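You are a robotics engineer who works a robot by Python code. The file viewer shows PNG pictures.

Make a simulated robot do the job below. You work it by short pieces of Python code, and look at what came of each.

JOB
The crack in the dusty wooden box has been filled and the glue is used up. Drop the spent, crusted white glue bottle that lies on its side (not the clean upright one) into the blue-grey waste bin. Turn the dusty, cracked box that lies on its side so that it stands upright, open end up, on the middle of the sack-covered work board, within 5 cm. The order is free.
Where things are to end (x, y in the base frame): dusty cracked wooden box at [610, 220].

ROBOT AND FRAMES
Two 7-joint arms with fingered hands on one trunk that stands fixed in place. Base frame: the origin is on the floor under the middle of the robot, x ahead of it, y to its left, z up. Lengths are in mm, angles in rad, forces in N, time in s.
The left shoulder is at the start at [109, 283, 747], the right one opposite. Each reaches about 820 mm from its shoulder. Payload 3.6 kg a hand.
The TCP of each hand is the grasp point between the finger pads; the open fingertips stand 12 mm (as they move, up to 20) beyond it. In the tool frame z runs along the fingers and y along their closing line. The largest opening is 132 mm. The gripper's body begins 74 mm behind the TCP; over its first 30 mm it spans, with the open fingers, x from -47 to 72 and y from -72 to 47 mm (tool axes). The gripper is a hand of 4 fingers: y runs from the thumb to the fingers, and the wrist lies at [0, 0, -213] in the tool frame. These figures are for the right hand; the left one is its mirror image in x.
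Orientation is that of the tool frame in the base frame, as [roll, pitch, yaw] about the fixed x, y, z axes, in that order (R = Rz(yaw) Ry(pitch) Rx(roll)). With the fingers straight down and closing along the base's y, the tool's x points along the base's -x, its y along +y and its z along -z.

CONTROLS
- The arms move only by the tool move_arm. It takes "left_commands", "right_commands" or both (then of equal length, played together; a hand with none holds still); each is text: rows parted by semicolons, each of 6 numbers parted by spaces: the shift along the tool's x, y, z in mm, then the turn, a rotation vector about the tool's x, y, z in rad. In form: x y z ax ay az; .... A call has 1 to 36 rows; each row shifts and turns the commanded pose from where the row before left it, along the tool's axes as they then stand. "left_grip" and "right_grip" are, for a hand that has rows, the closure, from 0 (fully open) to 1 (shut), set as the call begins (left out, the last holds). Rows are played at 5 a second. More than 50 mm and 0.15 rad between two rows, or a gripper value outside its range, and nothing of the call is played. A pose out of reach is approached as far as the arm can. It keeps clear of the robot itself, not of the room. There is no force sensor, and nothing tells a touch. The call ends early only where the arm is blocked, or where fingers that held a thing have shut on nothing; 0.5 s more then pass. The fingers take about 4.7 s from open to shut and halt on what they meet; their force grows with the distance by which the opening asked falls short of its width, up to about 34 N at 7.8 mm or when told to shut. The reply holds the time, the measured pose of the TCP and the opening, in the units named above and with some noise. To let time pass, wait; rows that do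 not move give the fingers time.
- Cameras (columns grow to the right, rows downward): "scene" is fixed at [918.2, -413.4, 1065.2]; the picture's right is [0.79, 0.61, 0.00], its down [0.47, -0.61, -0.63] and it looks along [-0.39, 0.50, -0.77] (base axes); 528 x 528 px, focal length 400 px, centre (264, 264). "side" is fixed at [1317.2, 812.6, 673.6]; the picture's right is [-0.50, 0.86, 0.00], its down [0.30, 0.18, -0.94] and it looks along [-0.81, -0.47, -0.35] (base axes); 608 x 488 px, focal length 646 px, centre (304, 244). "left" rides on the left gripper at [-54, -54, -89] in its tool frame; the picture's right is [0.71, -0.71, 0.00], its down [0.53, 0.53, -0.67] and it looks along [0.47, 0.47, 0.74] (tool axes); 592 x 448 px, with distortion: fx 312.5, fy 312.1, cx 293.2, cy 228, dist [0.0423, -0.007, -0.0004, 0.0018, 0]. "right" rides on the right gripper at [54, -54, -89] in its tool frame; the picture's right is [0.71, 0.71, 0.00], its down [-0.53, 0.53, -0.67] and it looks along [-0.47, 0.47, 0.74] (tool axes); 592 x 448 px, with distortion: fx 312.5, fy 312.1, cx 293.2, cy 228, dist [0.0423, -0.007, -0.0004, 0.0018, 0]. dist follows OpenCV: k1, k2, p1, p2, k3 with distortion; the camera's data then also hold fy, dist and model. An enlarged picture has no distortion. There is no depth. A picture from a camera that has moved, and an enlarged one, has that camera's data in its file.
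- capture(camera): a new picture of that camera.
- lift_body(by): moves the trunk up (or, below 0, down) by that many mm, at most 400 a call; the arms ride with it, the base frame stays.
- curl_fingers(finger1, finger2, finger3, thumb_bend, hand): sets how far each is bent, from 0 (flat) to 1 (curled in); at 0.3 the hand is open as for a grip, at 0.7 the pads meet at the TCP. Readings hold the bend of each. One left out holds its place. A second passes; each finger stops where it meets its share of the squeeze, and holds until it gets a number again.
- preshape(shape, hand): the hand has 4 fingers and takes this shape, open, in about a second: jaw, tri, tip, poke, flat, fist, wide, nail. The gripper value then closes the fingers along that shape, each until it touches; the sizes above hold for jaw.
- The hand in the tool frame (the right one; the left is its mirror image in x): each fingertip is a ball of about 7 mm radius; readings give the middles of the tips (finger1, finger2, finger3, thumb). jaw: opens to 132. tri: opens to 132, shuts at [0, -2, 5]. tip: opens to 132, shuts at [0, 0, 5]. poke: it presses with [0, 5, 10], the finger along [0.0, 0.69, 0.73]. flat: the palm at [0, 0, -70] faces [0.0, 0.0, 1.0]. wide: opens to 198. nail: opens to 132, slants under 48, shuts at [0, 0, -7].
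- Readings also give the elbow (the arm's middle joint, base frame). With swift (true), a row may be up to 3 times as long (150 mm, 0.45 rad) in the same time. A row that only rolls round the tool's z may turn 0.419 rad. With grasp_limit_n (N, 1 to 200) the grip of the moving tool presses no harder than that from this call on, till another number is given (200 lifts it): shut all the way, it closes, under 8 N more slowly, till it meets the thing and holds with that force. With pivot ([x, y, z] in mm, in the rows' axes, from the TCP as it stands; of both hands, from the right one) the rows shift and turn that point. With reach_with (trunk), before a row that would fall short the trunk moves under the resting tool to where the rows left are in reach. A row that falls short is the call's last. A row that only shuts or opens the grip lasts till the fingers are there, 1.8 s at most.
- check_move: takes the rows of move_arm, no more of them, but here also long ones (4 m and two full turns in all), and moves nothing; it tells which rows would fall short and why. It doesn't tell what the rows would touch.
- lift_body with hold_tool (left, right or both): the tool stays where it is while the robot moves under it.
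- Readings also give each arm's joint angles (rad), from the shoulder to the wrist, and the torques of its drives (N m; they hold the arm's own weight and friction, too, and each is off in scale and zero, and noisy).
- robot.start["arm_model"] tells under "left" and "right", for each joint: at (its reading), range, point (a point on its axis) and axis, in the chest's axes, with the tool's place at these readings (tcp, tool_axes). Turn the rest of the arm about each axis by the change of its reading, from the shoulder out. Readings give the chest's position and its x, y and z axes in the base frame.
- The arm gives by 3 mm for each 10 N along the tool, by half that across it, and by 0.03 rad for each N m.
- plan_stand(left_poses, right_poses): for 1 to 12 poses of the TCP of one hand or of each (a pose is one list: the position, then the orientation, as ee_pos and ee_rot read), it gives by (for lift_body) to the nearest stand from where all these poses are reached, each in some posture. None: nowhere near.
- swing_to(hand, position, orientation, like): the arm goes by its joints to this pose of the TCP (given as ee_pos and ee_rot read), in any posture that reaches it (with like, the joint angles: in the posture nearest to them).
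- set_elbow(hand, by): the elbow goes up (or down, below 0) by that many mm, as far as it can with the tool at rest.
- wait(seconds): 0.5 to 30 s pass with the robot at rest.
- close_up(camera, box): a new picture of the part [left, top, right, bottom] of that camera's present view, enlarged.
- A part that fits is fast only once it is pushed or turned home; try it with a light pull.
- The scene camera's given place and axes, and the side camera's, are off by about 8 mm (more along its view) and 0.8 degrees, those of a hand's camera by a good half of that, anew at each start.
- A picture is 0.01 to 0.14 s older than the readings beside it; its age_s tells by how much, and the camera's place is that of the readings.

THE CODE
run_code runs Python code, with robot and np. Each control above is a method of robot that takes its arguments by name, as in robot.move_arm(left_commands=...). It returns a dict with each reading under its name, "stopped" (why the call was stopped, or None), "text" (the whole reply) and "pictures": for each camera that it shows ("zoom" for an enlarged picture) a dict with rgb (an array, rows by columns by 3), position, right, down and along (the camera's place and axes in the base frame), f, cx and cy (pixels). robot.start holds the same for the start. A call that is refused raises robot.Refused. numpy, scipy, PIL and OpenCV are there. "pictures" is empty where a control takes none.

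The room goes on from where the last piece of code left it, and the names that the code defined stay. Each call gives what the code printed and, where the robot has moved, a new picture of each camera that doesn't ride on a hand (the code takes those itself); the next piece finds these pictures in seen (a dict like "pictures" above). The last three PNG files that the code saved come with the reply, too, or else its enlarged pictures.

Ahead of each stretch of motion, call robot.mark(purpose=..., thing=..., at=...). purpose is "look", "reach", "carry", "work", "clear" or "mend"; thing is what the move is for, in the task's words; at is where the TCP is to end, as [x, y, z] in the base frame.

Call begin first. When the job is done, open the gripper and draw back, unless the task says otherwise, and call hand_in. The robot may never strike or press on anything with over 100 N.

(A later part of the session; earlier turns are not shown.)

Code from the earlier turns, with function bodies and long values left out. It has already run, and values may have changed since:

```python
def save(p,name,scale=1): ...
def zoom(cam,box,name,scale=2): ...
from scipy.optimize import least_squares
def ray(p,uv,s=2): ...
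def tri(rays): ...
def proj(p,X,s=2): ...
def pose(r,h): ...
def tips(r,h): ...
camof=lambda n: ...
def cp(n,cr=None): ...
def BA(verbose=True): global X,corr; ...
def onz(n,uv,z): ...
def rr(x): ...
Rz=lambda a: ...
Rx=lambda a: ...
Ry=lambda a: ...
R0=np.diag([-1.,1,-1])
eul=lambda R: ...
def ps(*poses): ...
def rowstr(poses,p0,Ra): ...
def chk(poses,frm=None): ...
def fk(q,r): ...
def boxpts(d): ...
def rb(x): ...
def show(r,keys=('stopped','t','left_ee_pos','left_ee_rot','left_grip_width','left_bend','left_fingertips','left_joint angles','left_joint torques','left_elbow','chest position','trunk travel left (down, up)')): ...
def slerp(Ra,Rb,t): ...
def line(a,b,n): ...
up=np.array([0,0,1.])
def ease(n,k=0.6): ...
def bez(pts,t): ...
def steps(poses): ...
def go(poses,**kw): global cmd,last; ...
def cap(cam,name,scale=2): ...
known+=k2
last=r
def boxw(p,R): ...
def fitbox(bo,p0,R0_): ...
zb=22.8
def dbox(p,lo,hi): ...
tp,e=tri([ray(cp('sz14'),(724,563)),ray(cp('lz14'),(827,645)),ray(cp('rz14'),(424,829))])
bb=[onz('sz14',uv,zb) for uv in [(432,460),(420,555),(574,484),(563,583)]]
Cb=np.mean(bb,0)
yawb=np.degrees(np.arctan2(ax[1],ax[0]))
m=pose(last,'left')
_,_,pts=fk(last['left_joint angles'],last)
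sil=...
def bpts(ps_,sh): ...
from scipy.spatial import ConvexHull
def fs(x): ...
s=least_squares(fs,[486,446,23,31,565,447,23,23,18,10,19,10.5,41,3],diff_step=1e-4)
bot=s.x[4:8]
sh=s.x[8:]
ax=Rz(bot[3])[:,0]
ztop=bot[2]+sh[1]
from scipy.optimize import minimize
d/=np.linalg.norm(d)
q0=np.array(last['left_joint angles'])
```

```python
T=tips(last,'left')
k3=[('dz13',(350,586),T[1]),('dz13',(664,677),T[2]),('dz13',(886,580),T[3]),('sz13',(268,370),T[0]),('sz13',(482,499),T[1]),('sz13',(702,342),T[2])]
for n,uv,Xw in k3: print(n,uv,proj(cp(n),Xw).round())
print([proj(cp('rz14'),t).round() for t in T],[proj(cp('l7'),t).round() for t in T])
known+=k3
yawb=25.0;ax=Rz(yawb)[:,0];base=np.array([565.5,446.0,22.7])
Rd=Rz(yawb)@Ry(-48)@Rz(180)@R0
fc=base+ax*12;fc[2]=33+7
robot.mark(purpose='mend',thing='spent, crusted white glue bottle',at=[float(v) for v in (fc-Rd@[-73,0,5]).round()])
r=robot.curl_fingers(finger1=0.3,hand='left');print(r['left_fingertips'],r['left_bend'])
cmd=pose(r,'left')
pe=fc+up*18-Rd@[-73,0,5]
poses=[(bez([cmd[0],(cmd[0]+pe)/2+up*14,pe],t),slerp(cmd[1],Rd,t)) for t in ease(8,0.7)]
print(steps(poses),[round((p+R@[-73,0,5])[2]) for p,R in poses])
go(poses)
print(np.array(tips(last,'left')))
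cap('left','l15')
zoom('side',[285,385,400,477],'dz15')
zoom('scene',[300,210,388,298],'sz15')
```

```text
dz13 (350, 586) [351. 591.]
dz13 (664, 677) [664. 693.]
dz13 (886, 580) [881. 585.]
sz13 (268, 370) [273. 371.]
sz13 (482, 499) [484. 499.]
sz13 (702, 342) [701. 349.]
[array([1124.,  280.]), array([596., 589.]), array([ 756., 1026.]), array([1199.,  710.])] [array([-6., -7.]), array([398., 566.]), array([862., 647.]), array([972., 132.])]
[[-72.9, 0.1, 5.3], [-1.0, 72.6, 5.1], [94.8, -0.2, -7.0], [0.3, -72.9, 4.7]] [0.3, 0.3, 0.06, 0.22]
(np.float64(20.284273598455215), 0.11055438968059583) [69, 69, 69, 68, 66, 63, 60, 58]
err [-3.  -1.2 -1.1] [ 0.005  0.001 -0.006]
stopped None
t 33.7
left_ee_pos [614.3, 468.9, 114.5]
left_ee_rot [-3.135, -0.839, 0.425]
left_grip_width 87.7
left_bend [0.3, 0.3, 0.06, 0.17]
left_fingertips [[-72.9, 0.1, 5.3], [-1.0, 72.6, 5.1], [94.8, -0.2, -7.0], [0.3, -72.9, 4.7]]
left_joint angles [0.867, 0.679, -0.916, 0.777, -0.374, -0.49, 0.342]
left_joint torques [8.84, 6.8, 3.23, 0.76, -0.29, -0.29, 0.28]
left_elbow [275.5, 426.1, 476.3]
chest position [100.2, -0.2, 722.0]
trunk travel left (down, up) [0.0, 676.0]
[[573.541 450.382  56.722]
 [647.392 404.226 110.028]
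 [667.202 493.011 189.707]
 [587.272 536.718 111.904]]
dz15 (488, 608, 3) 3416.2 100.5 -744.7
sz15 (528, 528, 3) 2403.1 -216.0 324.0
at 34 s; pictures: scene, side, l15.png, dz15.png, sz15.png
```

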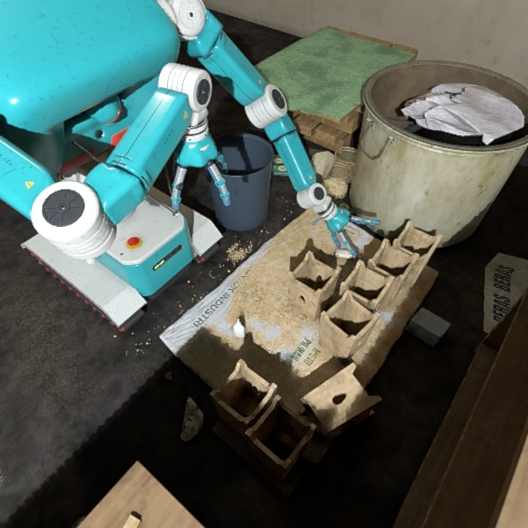

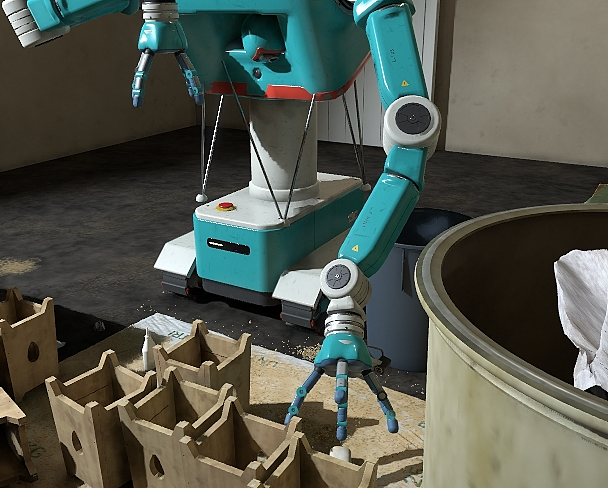

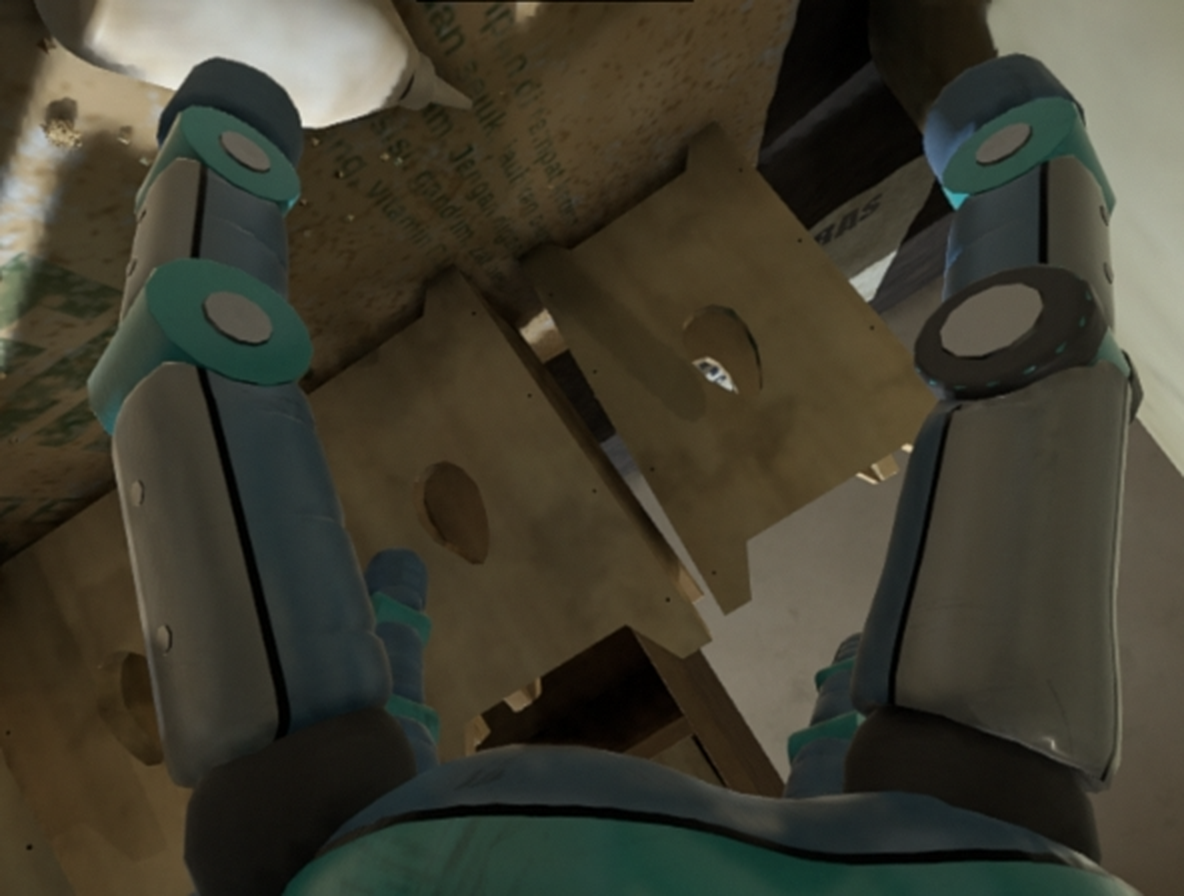

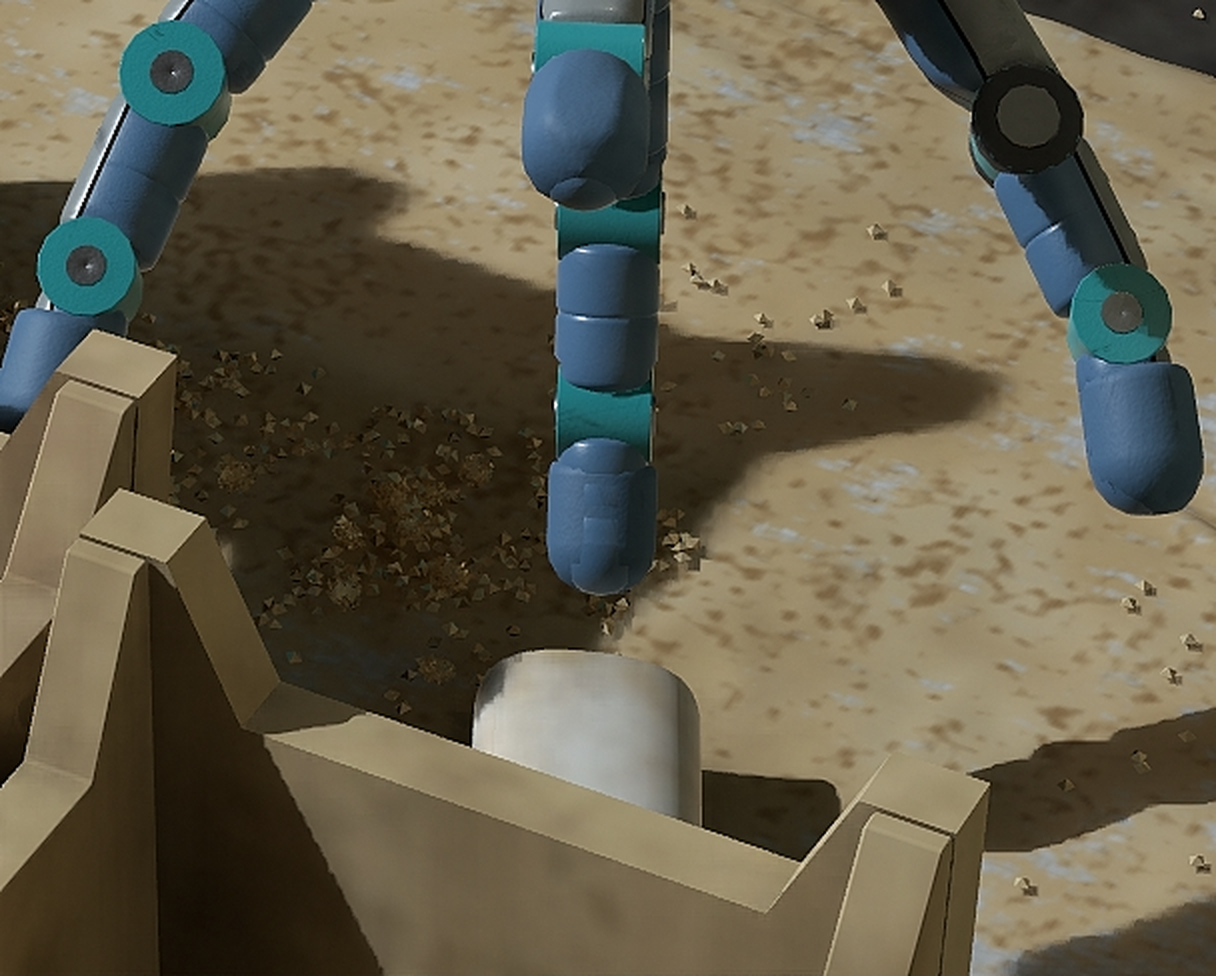

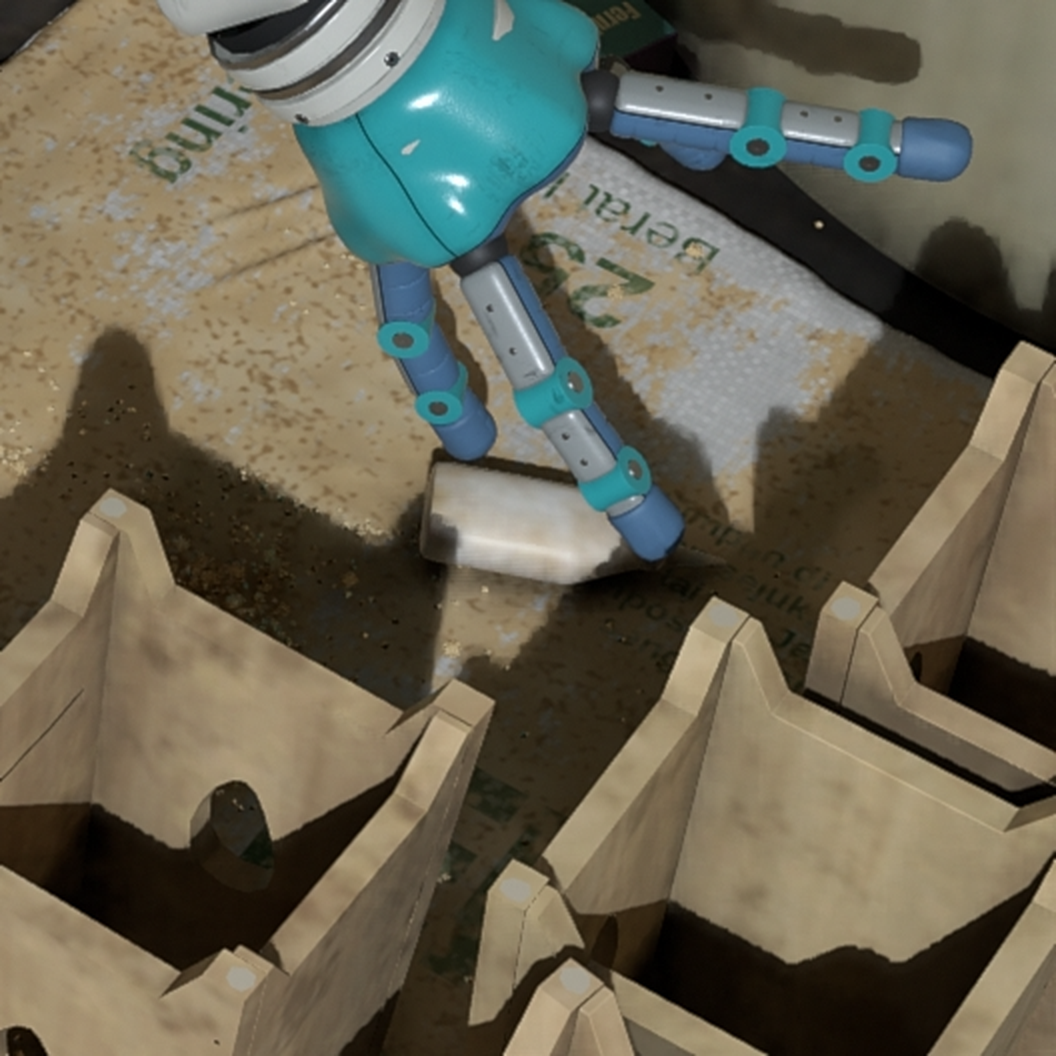

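```python
T=tips(last,'left')
print(proj(cp('dz15'),T[0]),proj(cp('sz15'),T[0]))
ft_,e=tri([ray(cp('dz15'),(601,548)),ray(cp('sz15'),(472,435))]);print(ft_,e,T[0])
for z in [31,32,33,34,35]:
    e_=onz('dz15',(587,651),z);print(z,e_,proj(cp('sz15'),e_),proj(cp('lz14'),e_),proj(cp('rz14'),e_))
for z in [31,32,33,34,35]:
    e_=onz('dz4',(566,295),z);print(z,e_,proj(cp('sz4'),e_))
print(proj(cp('dz15'),fc),proj(cp('dz15'),fc-up*7),proj(cp('dz15'),base+up*10))
```

```text
[601.002 559.465] [476.155 434.991]
[572.512 449.557  57.288] [0.4, 0.4] [573.541 450.382  56.722]
31 [562.98  443.274  31.   ] [418.643 492.625] [343.687 355.694] [593.464 605.635]
32 [564.144 443.845  32.   ] [423.639 491.016] [354.361 370.701] [591.655 612.237]
33 [565.308 444.416  33.   ] [428.641 489.405] [365.014 385.678] [589.846 618.838]
34 [566.472 444.987  34.   ] [433.651 487.792] [375.645 400.624] [588.037 625.438]
35 [567.636 445.557  35.   ] [438.667 486.176] [386.254 415.539] [586.228 632.037]
31 [484.07  446.406  31.   ] [253.847 542.509]
32 [485.356 446.972  32.   ] [258.921 541.048]
33 [486.643 447.538  33.   ] [264.002 539.586]
34 [487.93  448.103  34.   ] [269.09  538.121]
35 [489.217 448.669  35.   ] [274.186 536.654]
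[594.434 668.54 ] [593.623 708.707] [596.167 657.263]
at 34 s; pictures: none, as the robot has not moved
```

```python
cmd=pose(last,'left')
tgt=cmd[0]+np.array([3.5,1.0,-19.3])
go([(bez([cmd[0],tgt+up*10,tgt],t),cmd[1]) for t in (0.3,0.65,0.88,1)])
print(np.array(tips(last,'left')))
cap('left','l16')
zoom('side',[285,385,400,477],'dz16')
zoom('scene',[300,210,388,298],'sz16')
```

```text
err [ 0.2 -1.9  1.4] [-0.002  0.002  0.004]
stopped None
t 35.6
left_ee_pos [618.0, 468.0, 96.6]
left_ee_rot [-3.137, -0.836, 0.43]
left_grip_width 86.7
left_bend [0.31, 0.3, 0.06, 0.17]
left_fingertips [[-70.8, -0.1, 5.9], [-1.0, 72.6, 5.1], [94.8, -0.2, -7.0], [0.3, -72.9, 4.7]]
left_joint angles [0.925, 0.562, -0.89, 0.511, -0.553, -0.363, 0.483]
left_joint torques [8.63, 6.29, 1.5, 0.36, -0.04, -0.1, 0.21]
left_elbow [292.5, 387.9, 461.4]
chest position [100.0, -0.3, 722.1]
trunk travel left (down, up) [0.0, 676.0]
[[578.78  450.153  40.113]
 [651.31  403.432  92.215]
 [670.98  492.482 171.632]
 [590.728 535.717  93.896]]
dz16 (488, 608, 3) 3416.2 100.5 -744.7
sz16 (528, 528, 3) 2403.1 -216.0 324.0
at 37 s; pictures: scene, side, l16.png, dz16.png, sz16.png
```

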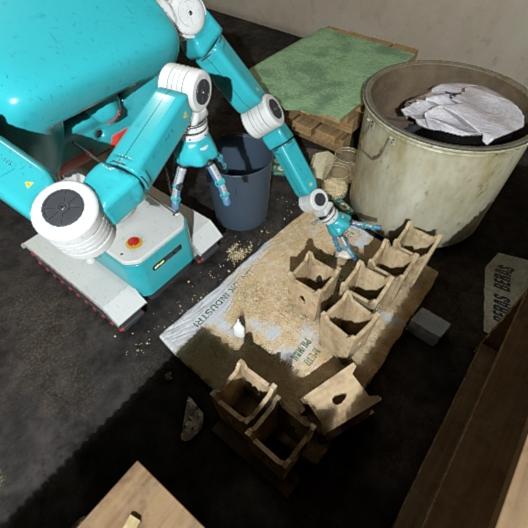

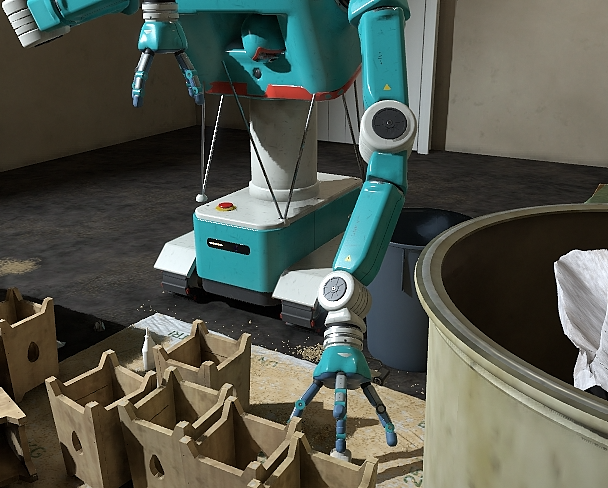

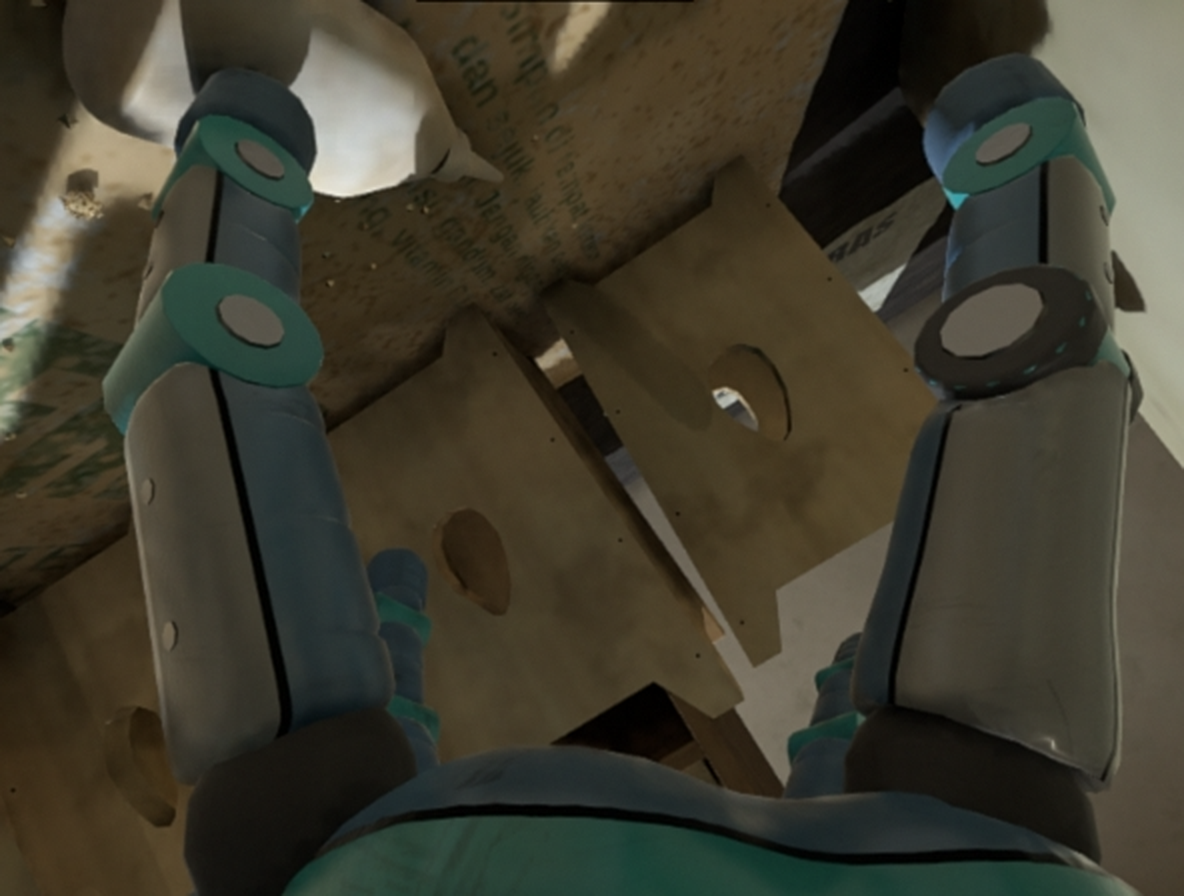

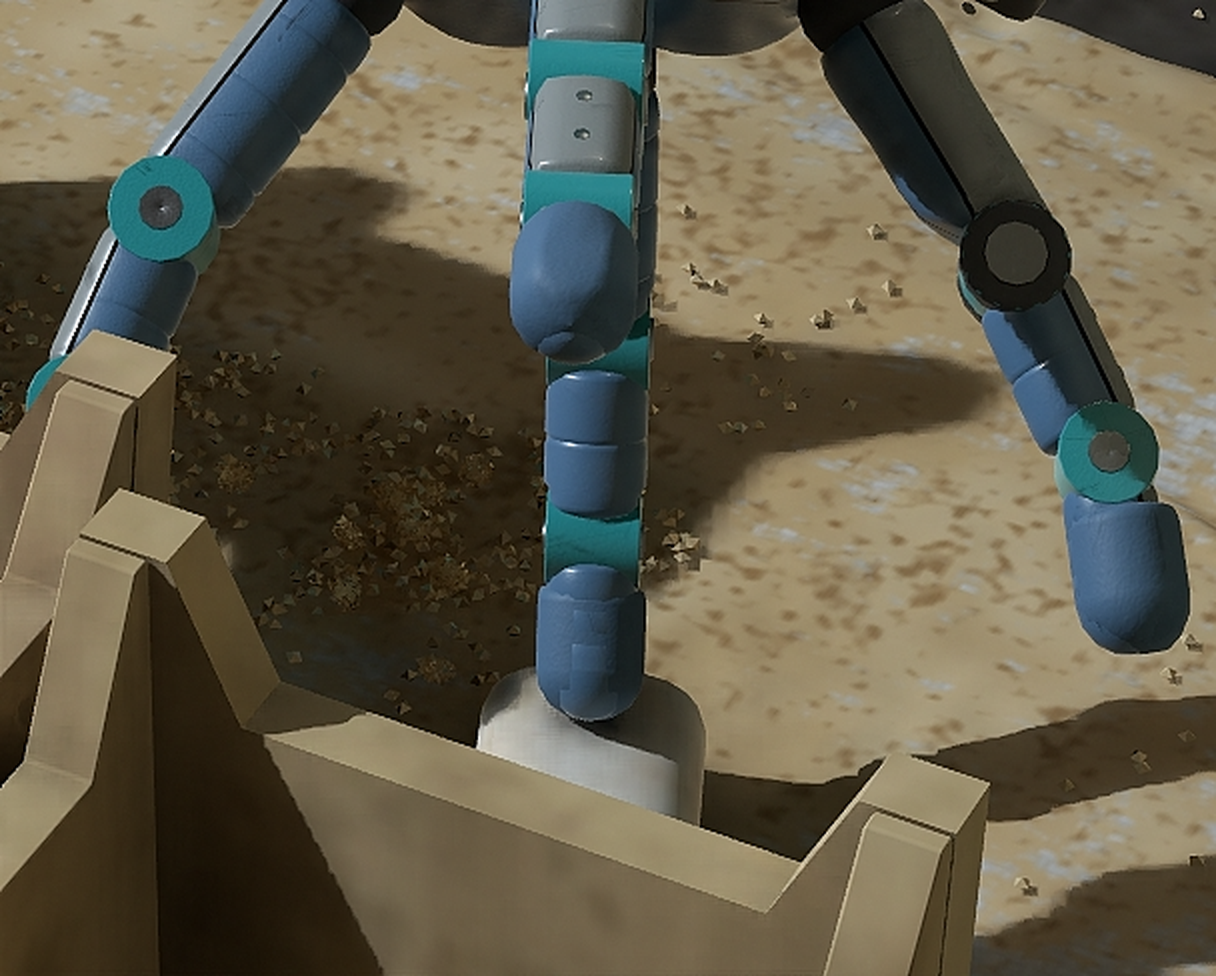

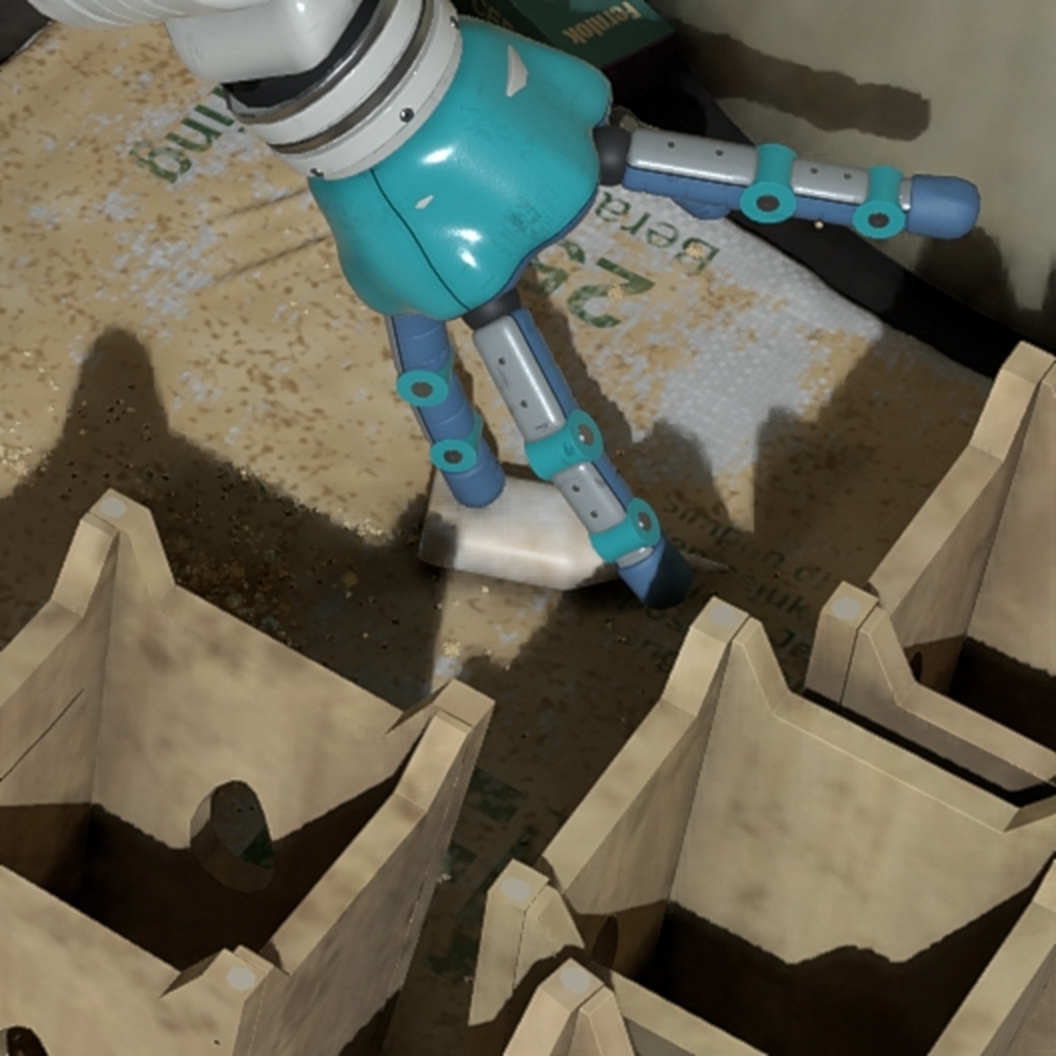

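```python
d0=cmd[0].copy()
robot.mark(purpose='mend',thing='spent, crusted white glue bottle',at=[float(v) for v in (d0-ax*88).round()])
go([(d0-ax*s_,cmd[1]) for s_ in (3,9,16,22)])
print(np.array(tips(last,'left'))[0])
cap('left','l17')
zoom('side',[285,385,400,477],'dz17')
zoom('scene',[300,210,388,298],'sz17')
```

```text
err [ 1.4 -2.   0.7] [-0.001  0.001  0.001]
stopped None
t 38.4
left_ee_pos [599.3, 458.6, 95.9]
left_ee_rot [-3.136, -0.838, 0.427]
left_grip_width 87.0
left_bend [0.31, 0.3, 0.06, 0.2]
left_fingertips [[-72.6, 0.6, 5.7], [-1.0, 72.6, 5.1], [94.8, -0.2, -7.0], [0.3, -72.9, 4.7]]
left_joint angles [0.845, 0.623, -0.89, 0.719, -0.489, -0.476, 0.419]
left_joint torques [8.59, 6.87, 2.53, 0.47, -0.31, -0.2, 0.27]
left_elbow [268.0, 410.4, 461.4]
chest position [100.2, -0.2, 722.0]
trunk travel left (down, up) [0.0, 676.0]
[559.189 439.725  38.121]
dz17 (488, 608, 3) 3416.2 100.5 -744.7
sz17 (528, 528, 3) 2403.1 -216.0 324.0
at 39 s; pictures: scene, side, l17.png, dz17.png, sz17.png
```

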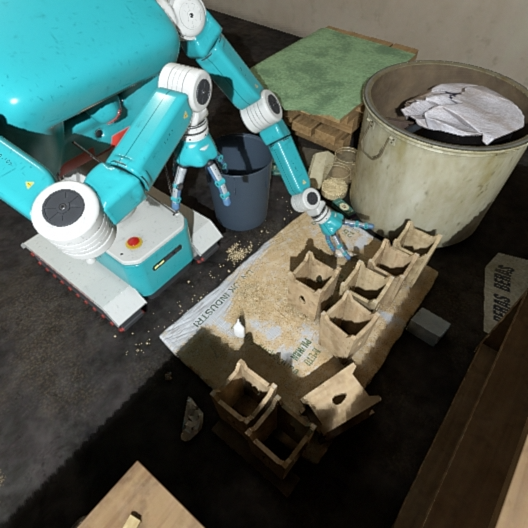

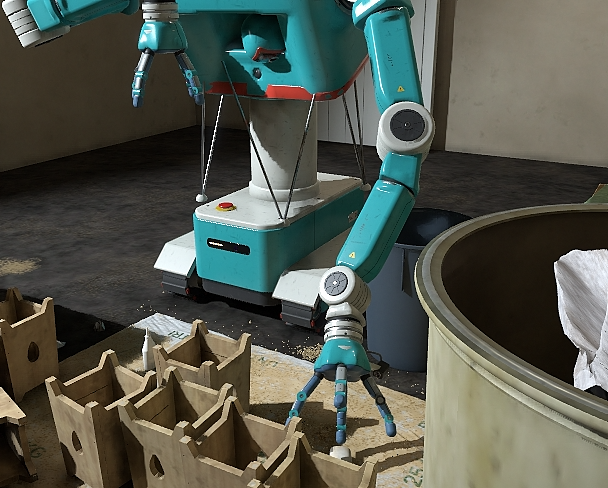

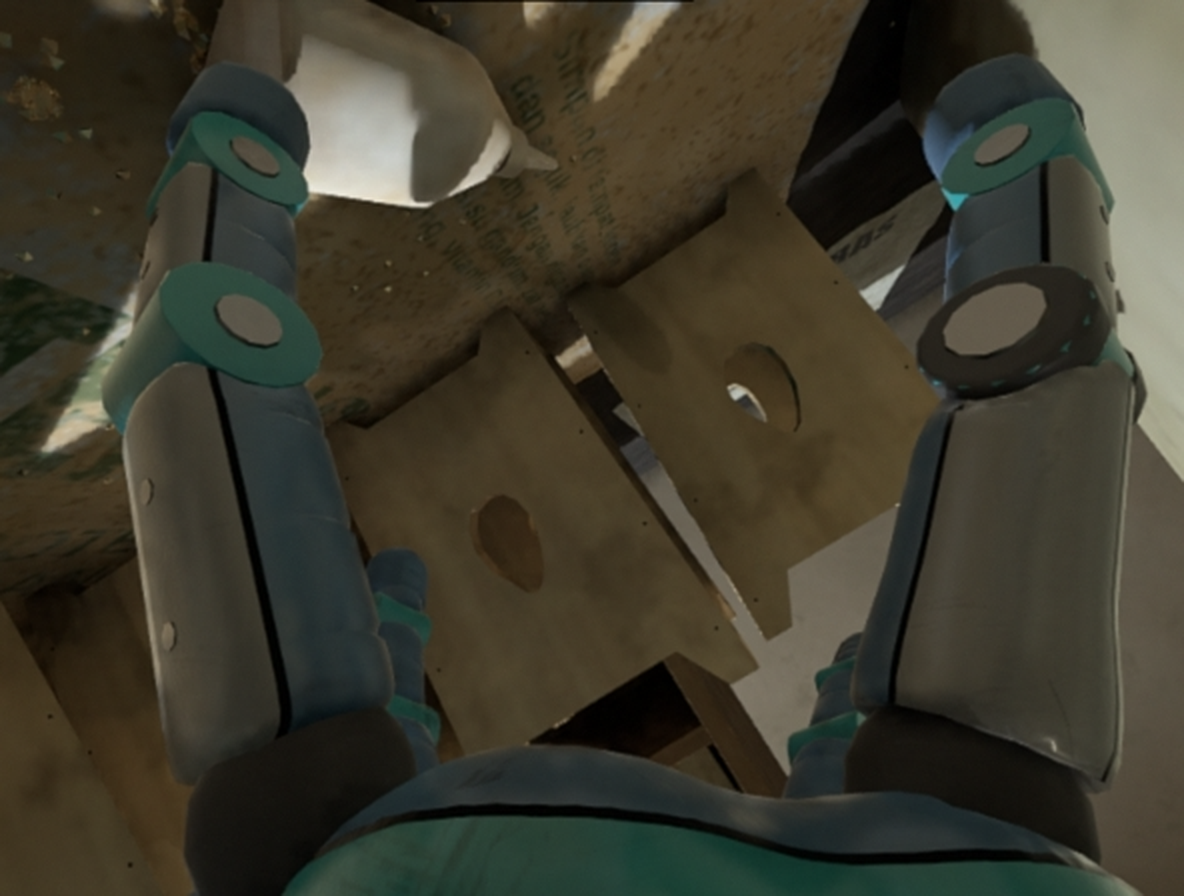

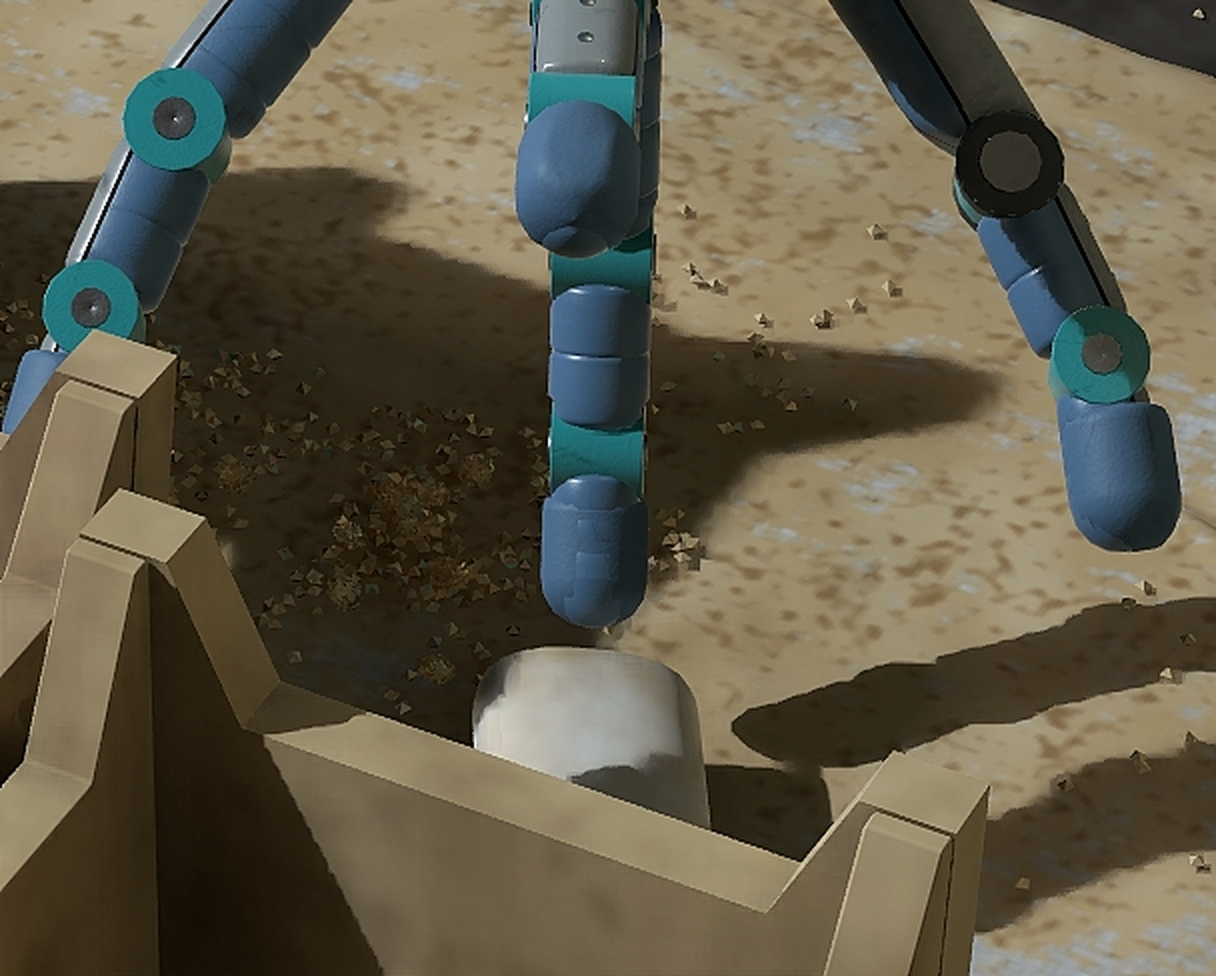

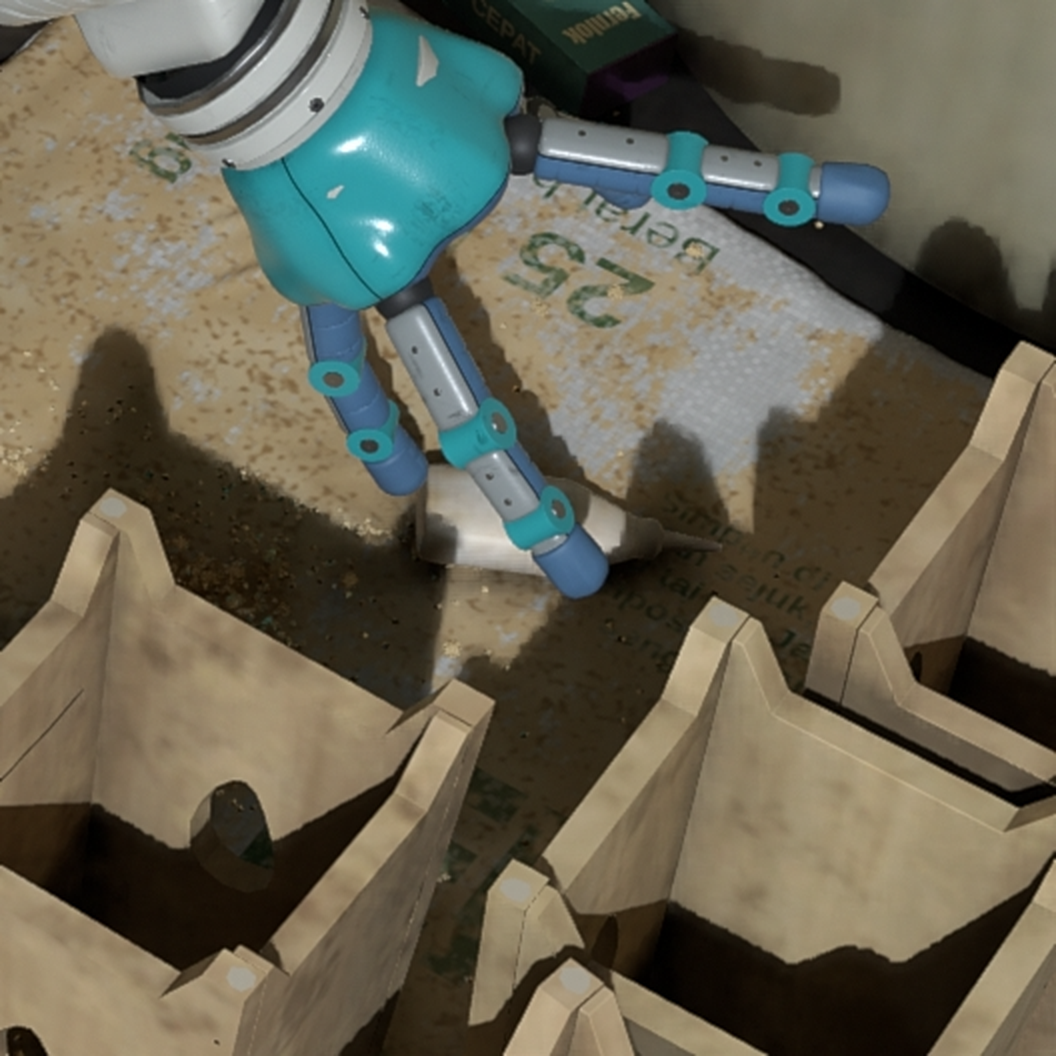

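```python
tpn=onz('sz17',(722,546),22.5);print(tpn,onz('l17',(557,165),22.5));bc=onz('dz17',(587,648),33.5);print(bc)
print(np.degrees(np.arctan2(*(tpn-bc)[1::-1])))
base=np.array([bc[0],bc[1]+0.8,23.]);yawb=29.;ax=Rz(yawb)[:,0]
Rf=Rz(27)@Ry(-41)@Rz(180)@R0@Rz(45)
mid=np.array([-18,18,12.])
pg=base+ax*5+up*6-Rf@mid
ph=pg-28*Rf[:,2]+up*6
print(pg,ph,np.linalg.norm(pg-213*Rf[:,2]-pts[1]))
cmd=pose(last,'left')
poses=[(bez([cmd[0],(cmd[0]+ph)/2+up*10,ph],t),slerp(cmd[1],Rf,t)) for t in ease(8,0.6)]
print(steps(poses));print([(p+R@[-73,0,5]).round() for p,R in poses]);print([(p+R@[0,73,5]).round() for p,R in poses])
print(chk(poses+[(pg,Rf)],cmd))
robot.mark(purpose='mend',thing='spent, crusted white glue bottle',at=[float(v) for v in pg.round()])
go(poses)
r=robot.preshape(shape='flat',hand='left');last=r;show(r)
cap('left','l18')
zoom('side',[285,385,400,477],'dz18')
zoom('scene',[290,200,378,288],'sz18')
```

```text
[639.494 486.231  22.5  ] [636.897 486.292  22.5  ]
[565.279 444.392  33.5  ]
29.412246742151147
[579.755 452.764  54.757] [563.388 444.424  81.889] 601.9826621656836
(np.float64(6.973004623075972), 0.1259020043369973)
[array([554., 442.,  39.]), array([546., 446.,  40.]), array([538., 451.,  42.]), array([529., 457.,  43.]), array([521., 463.,  44.]), array([515., 468.,  44.]), array([511., 472.,  44.]), array([508., 474.,  44.])]
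[array([628., 392.,  90.]), array([619., 389.,  85.]), array([608., 386.,  79.]), array([595., 383.,  71.]), array([582., 382.,  63.]), array([570., 382.,  55.]), array([561., 382.,  48.]), array([555., 382.,  44.])]
every row is in reach
left fingertips at the last pose, as now bent (base frame): [[524.0, 483.0, 18.0], [571.0, 392.0, 18.0], [651.0, 414.0, 105.0], [593.0, 519.0, 85.0]]
err [-1.2  2.4  0.9] [ 0.003 -0.002  0.004]
stopped None
t 41.3
left_ee_pos [562.2, 446.8, 82.8]
left_ee_rot [-2.586, -0.483, -0.451]
left_grip_width 87.8
left_bend [0.3, 0.3, 0.06, 0.17]
left_fingertips [[-72.7, 0.5, 5.6], [-1.0, 72.6, 5.1], [94.8, -0.2, -7.0], [0.3, -72.9, 4.7]]
left_joint angles [0.929, 0.742, -1.302, 0.883, -0.143, -0.593, -0.255]
left_joint torques [8.99, 7.47, 2.53, 0.24, -0.15, -0.32, 0.21]
left_elbow [283.7, 434.8, 484.5]
chest position [100.2, -0.2, 722.0]
trunk travel left (down, up) [0.0, 676.0]
stopped None
t 42.2
left_ee_pos [563.0, 447.9, 84.5]
left_ee_rot [-2.586, -0.483, -0.449]
left_grip_width 0.1
left_bend [0.57, 0.55, 0.55, 0.72]
left_fingertips [[-19.3, 0.2, 13.1], [0.4, 25.1, 13.7], [25.4, 0.0, 12.7], [0.6, 17.4, -2.5]]
left_joint angles [0.93, 0.744, -1.302, 0.887, -0.14, -0.593, -0.255]
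left_joint torques [8.63, 6.69, 2.86, -0.02, -0.24, -0.24, 0.27]
left_elbow [285.2, 434.4, 486.2]
chest position [100.2, -0.2, 722.0]
trunk travel left (down, up) [0.0, 676.0]
dz18 (488, 608, 3) 3416.2 100.5 -744.7
sz18 (528, 528, 3) 2403.1 -156.0 384.0
at 44 s; pictures: scene, side, l18.png, dz18.png, sz18.png
```

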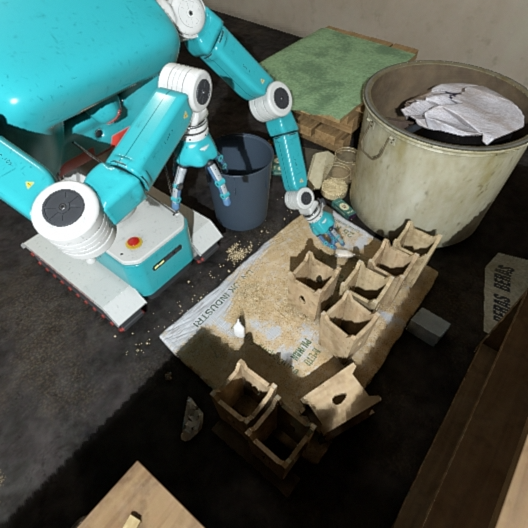

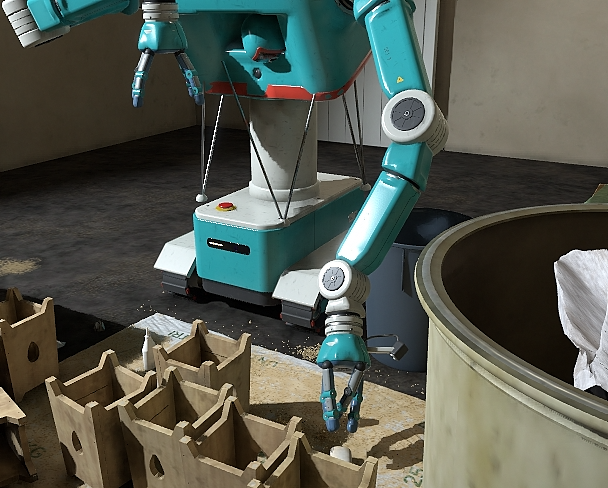

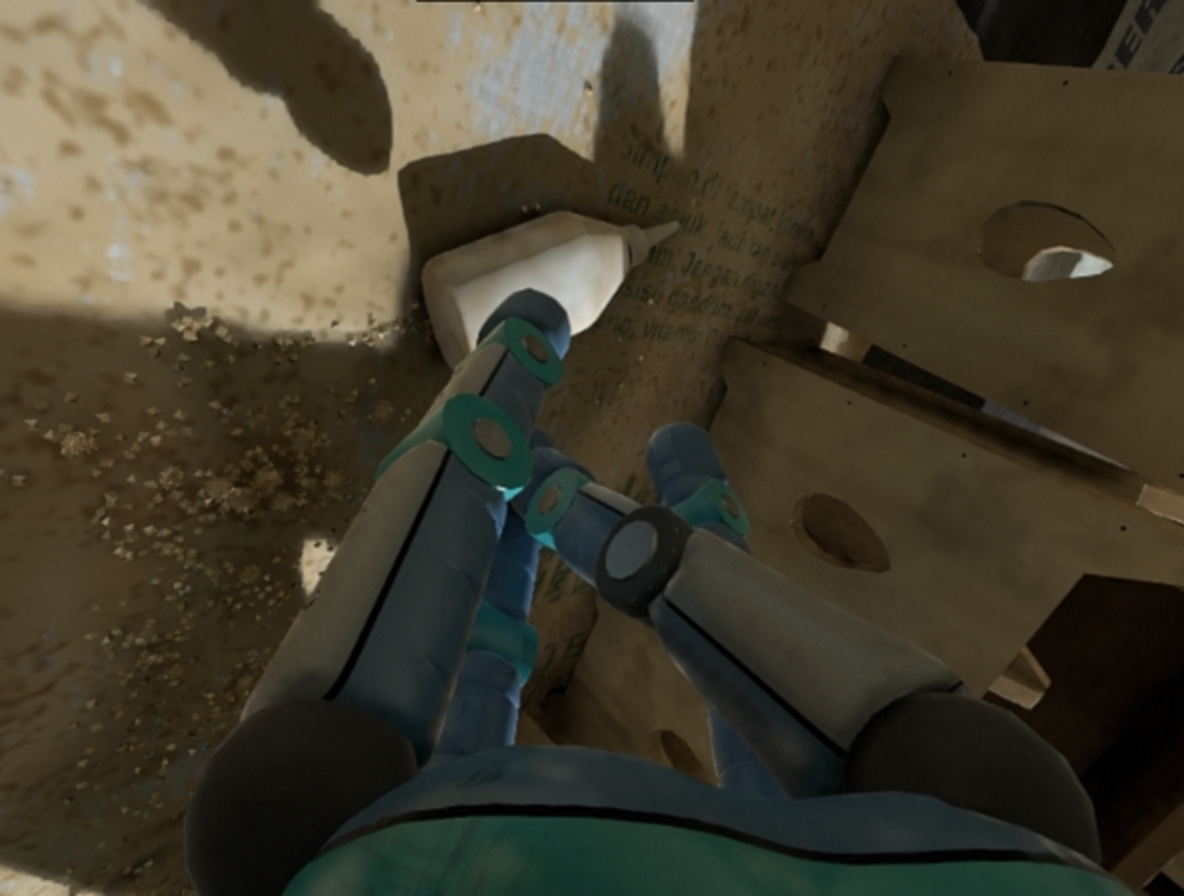

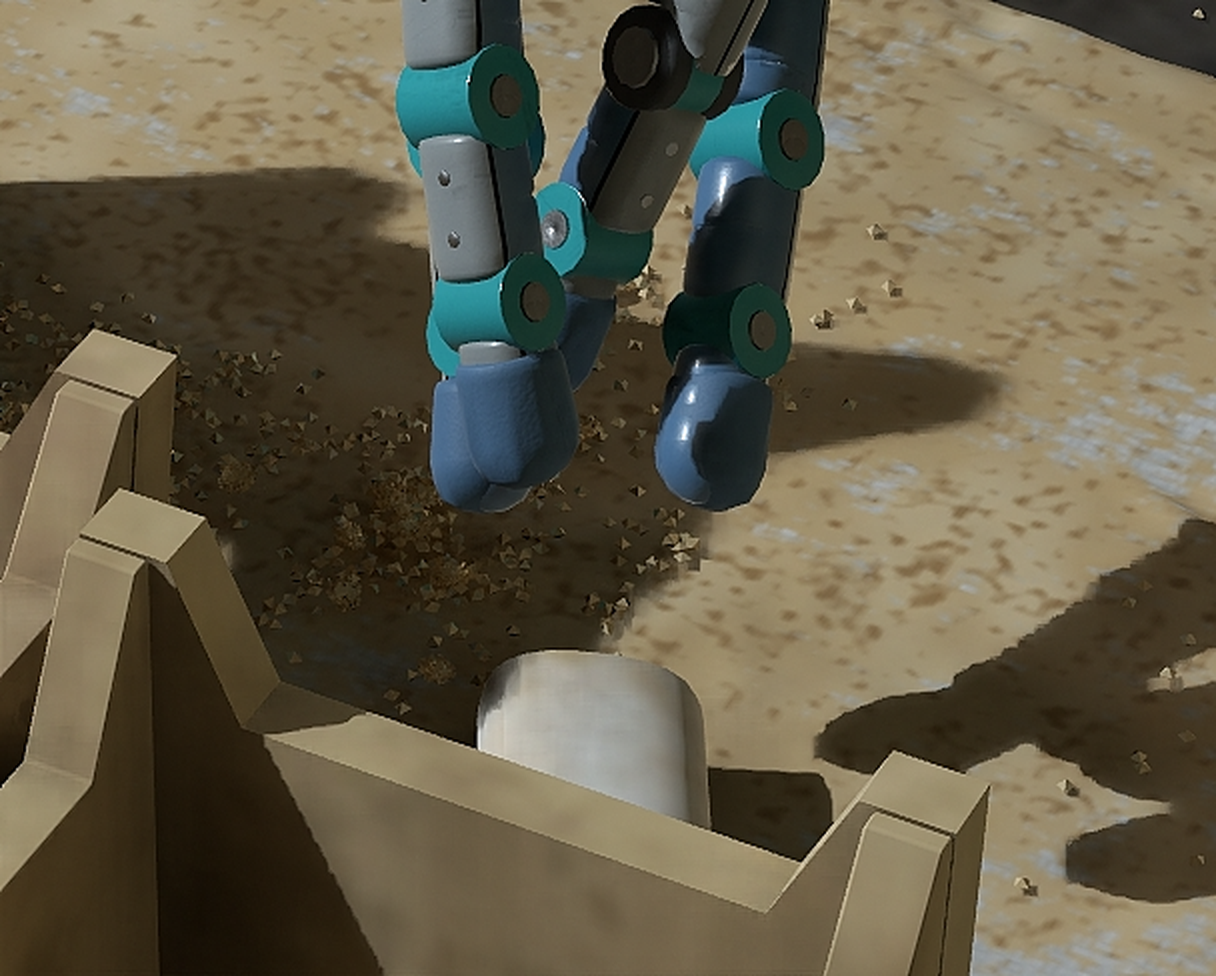

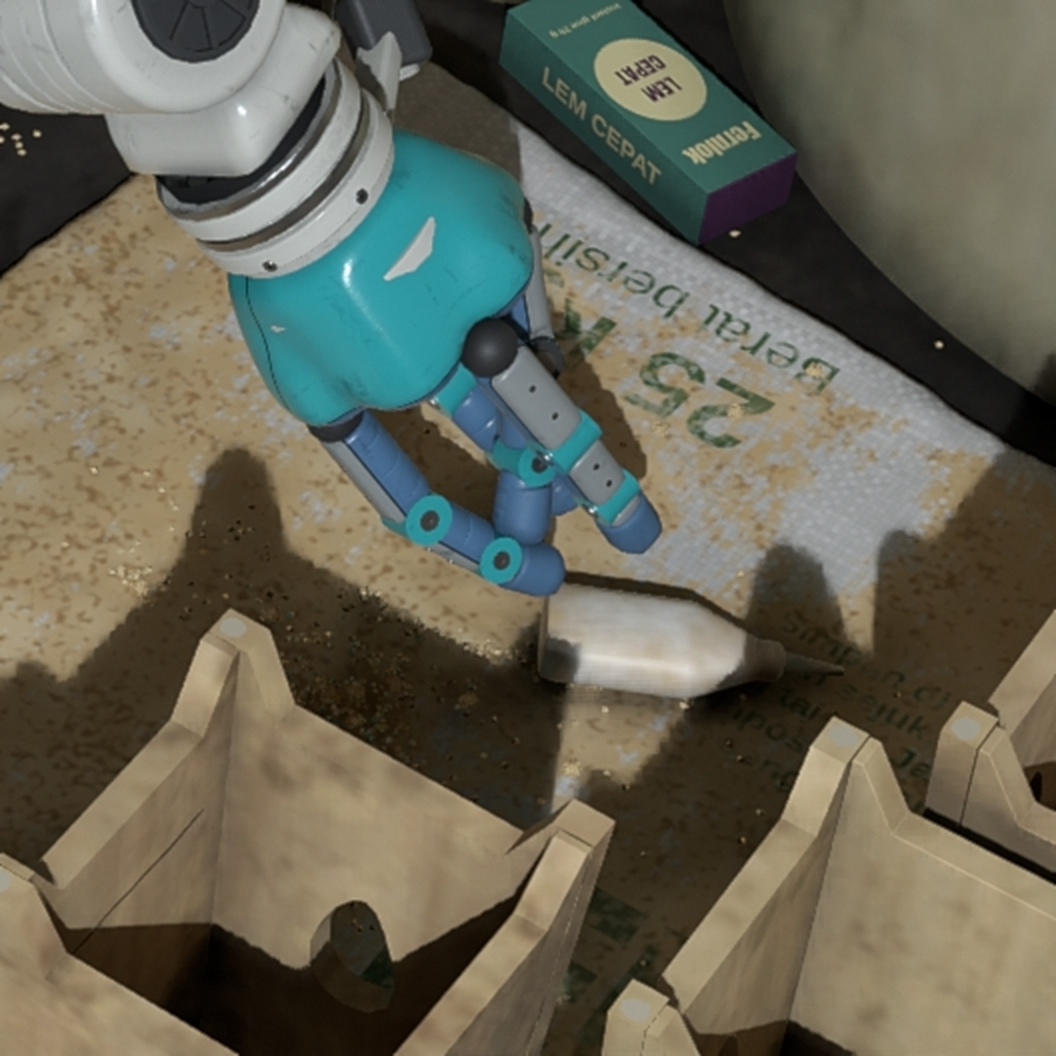

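```python
r=robot.capture(camera='left');print(r.keys());print(r['text'])
t=robot.check_move(left_commands='0 0 0 0 0 0');print(t.keys());print(t['text'])
import re,ast
def tipsnow():
    t=robot.check_move(left_commands='0 0 0 0 0 0')['text'];return np.array(ast.literal_eval(t[t.index('[['):t.index(']]')+2]))
m=pose(last,'left');print((tipsnow()-m[0])@m[1])
```

```text
dict_keys(['stopped', 'text', 'taken', 'pictures'])
taken
dict_keys(['stopped', 'text', 'every row is in reach', 'left fingertips at the last pose, as now bent (base frame)', 'pictures'])
every row is in reach
left fingertips at the last pose, as now bent (base frame): [[556.0, 456.0, 64.0], [567.0, 429.0, 63.0], [585.0, 442.0, 81.0], [557.0, 426.0, 77.0]]
[[-18.219   3.552  13.795]
 [  0.471  25.926  12.771]
 [ 18.195   3.52   13.698]
 [  0.148  23.482  -4.519]]
at 46 s; pictures: scene, side
```

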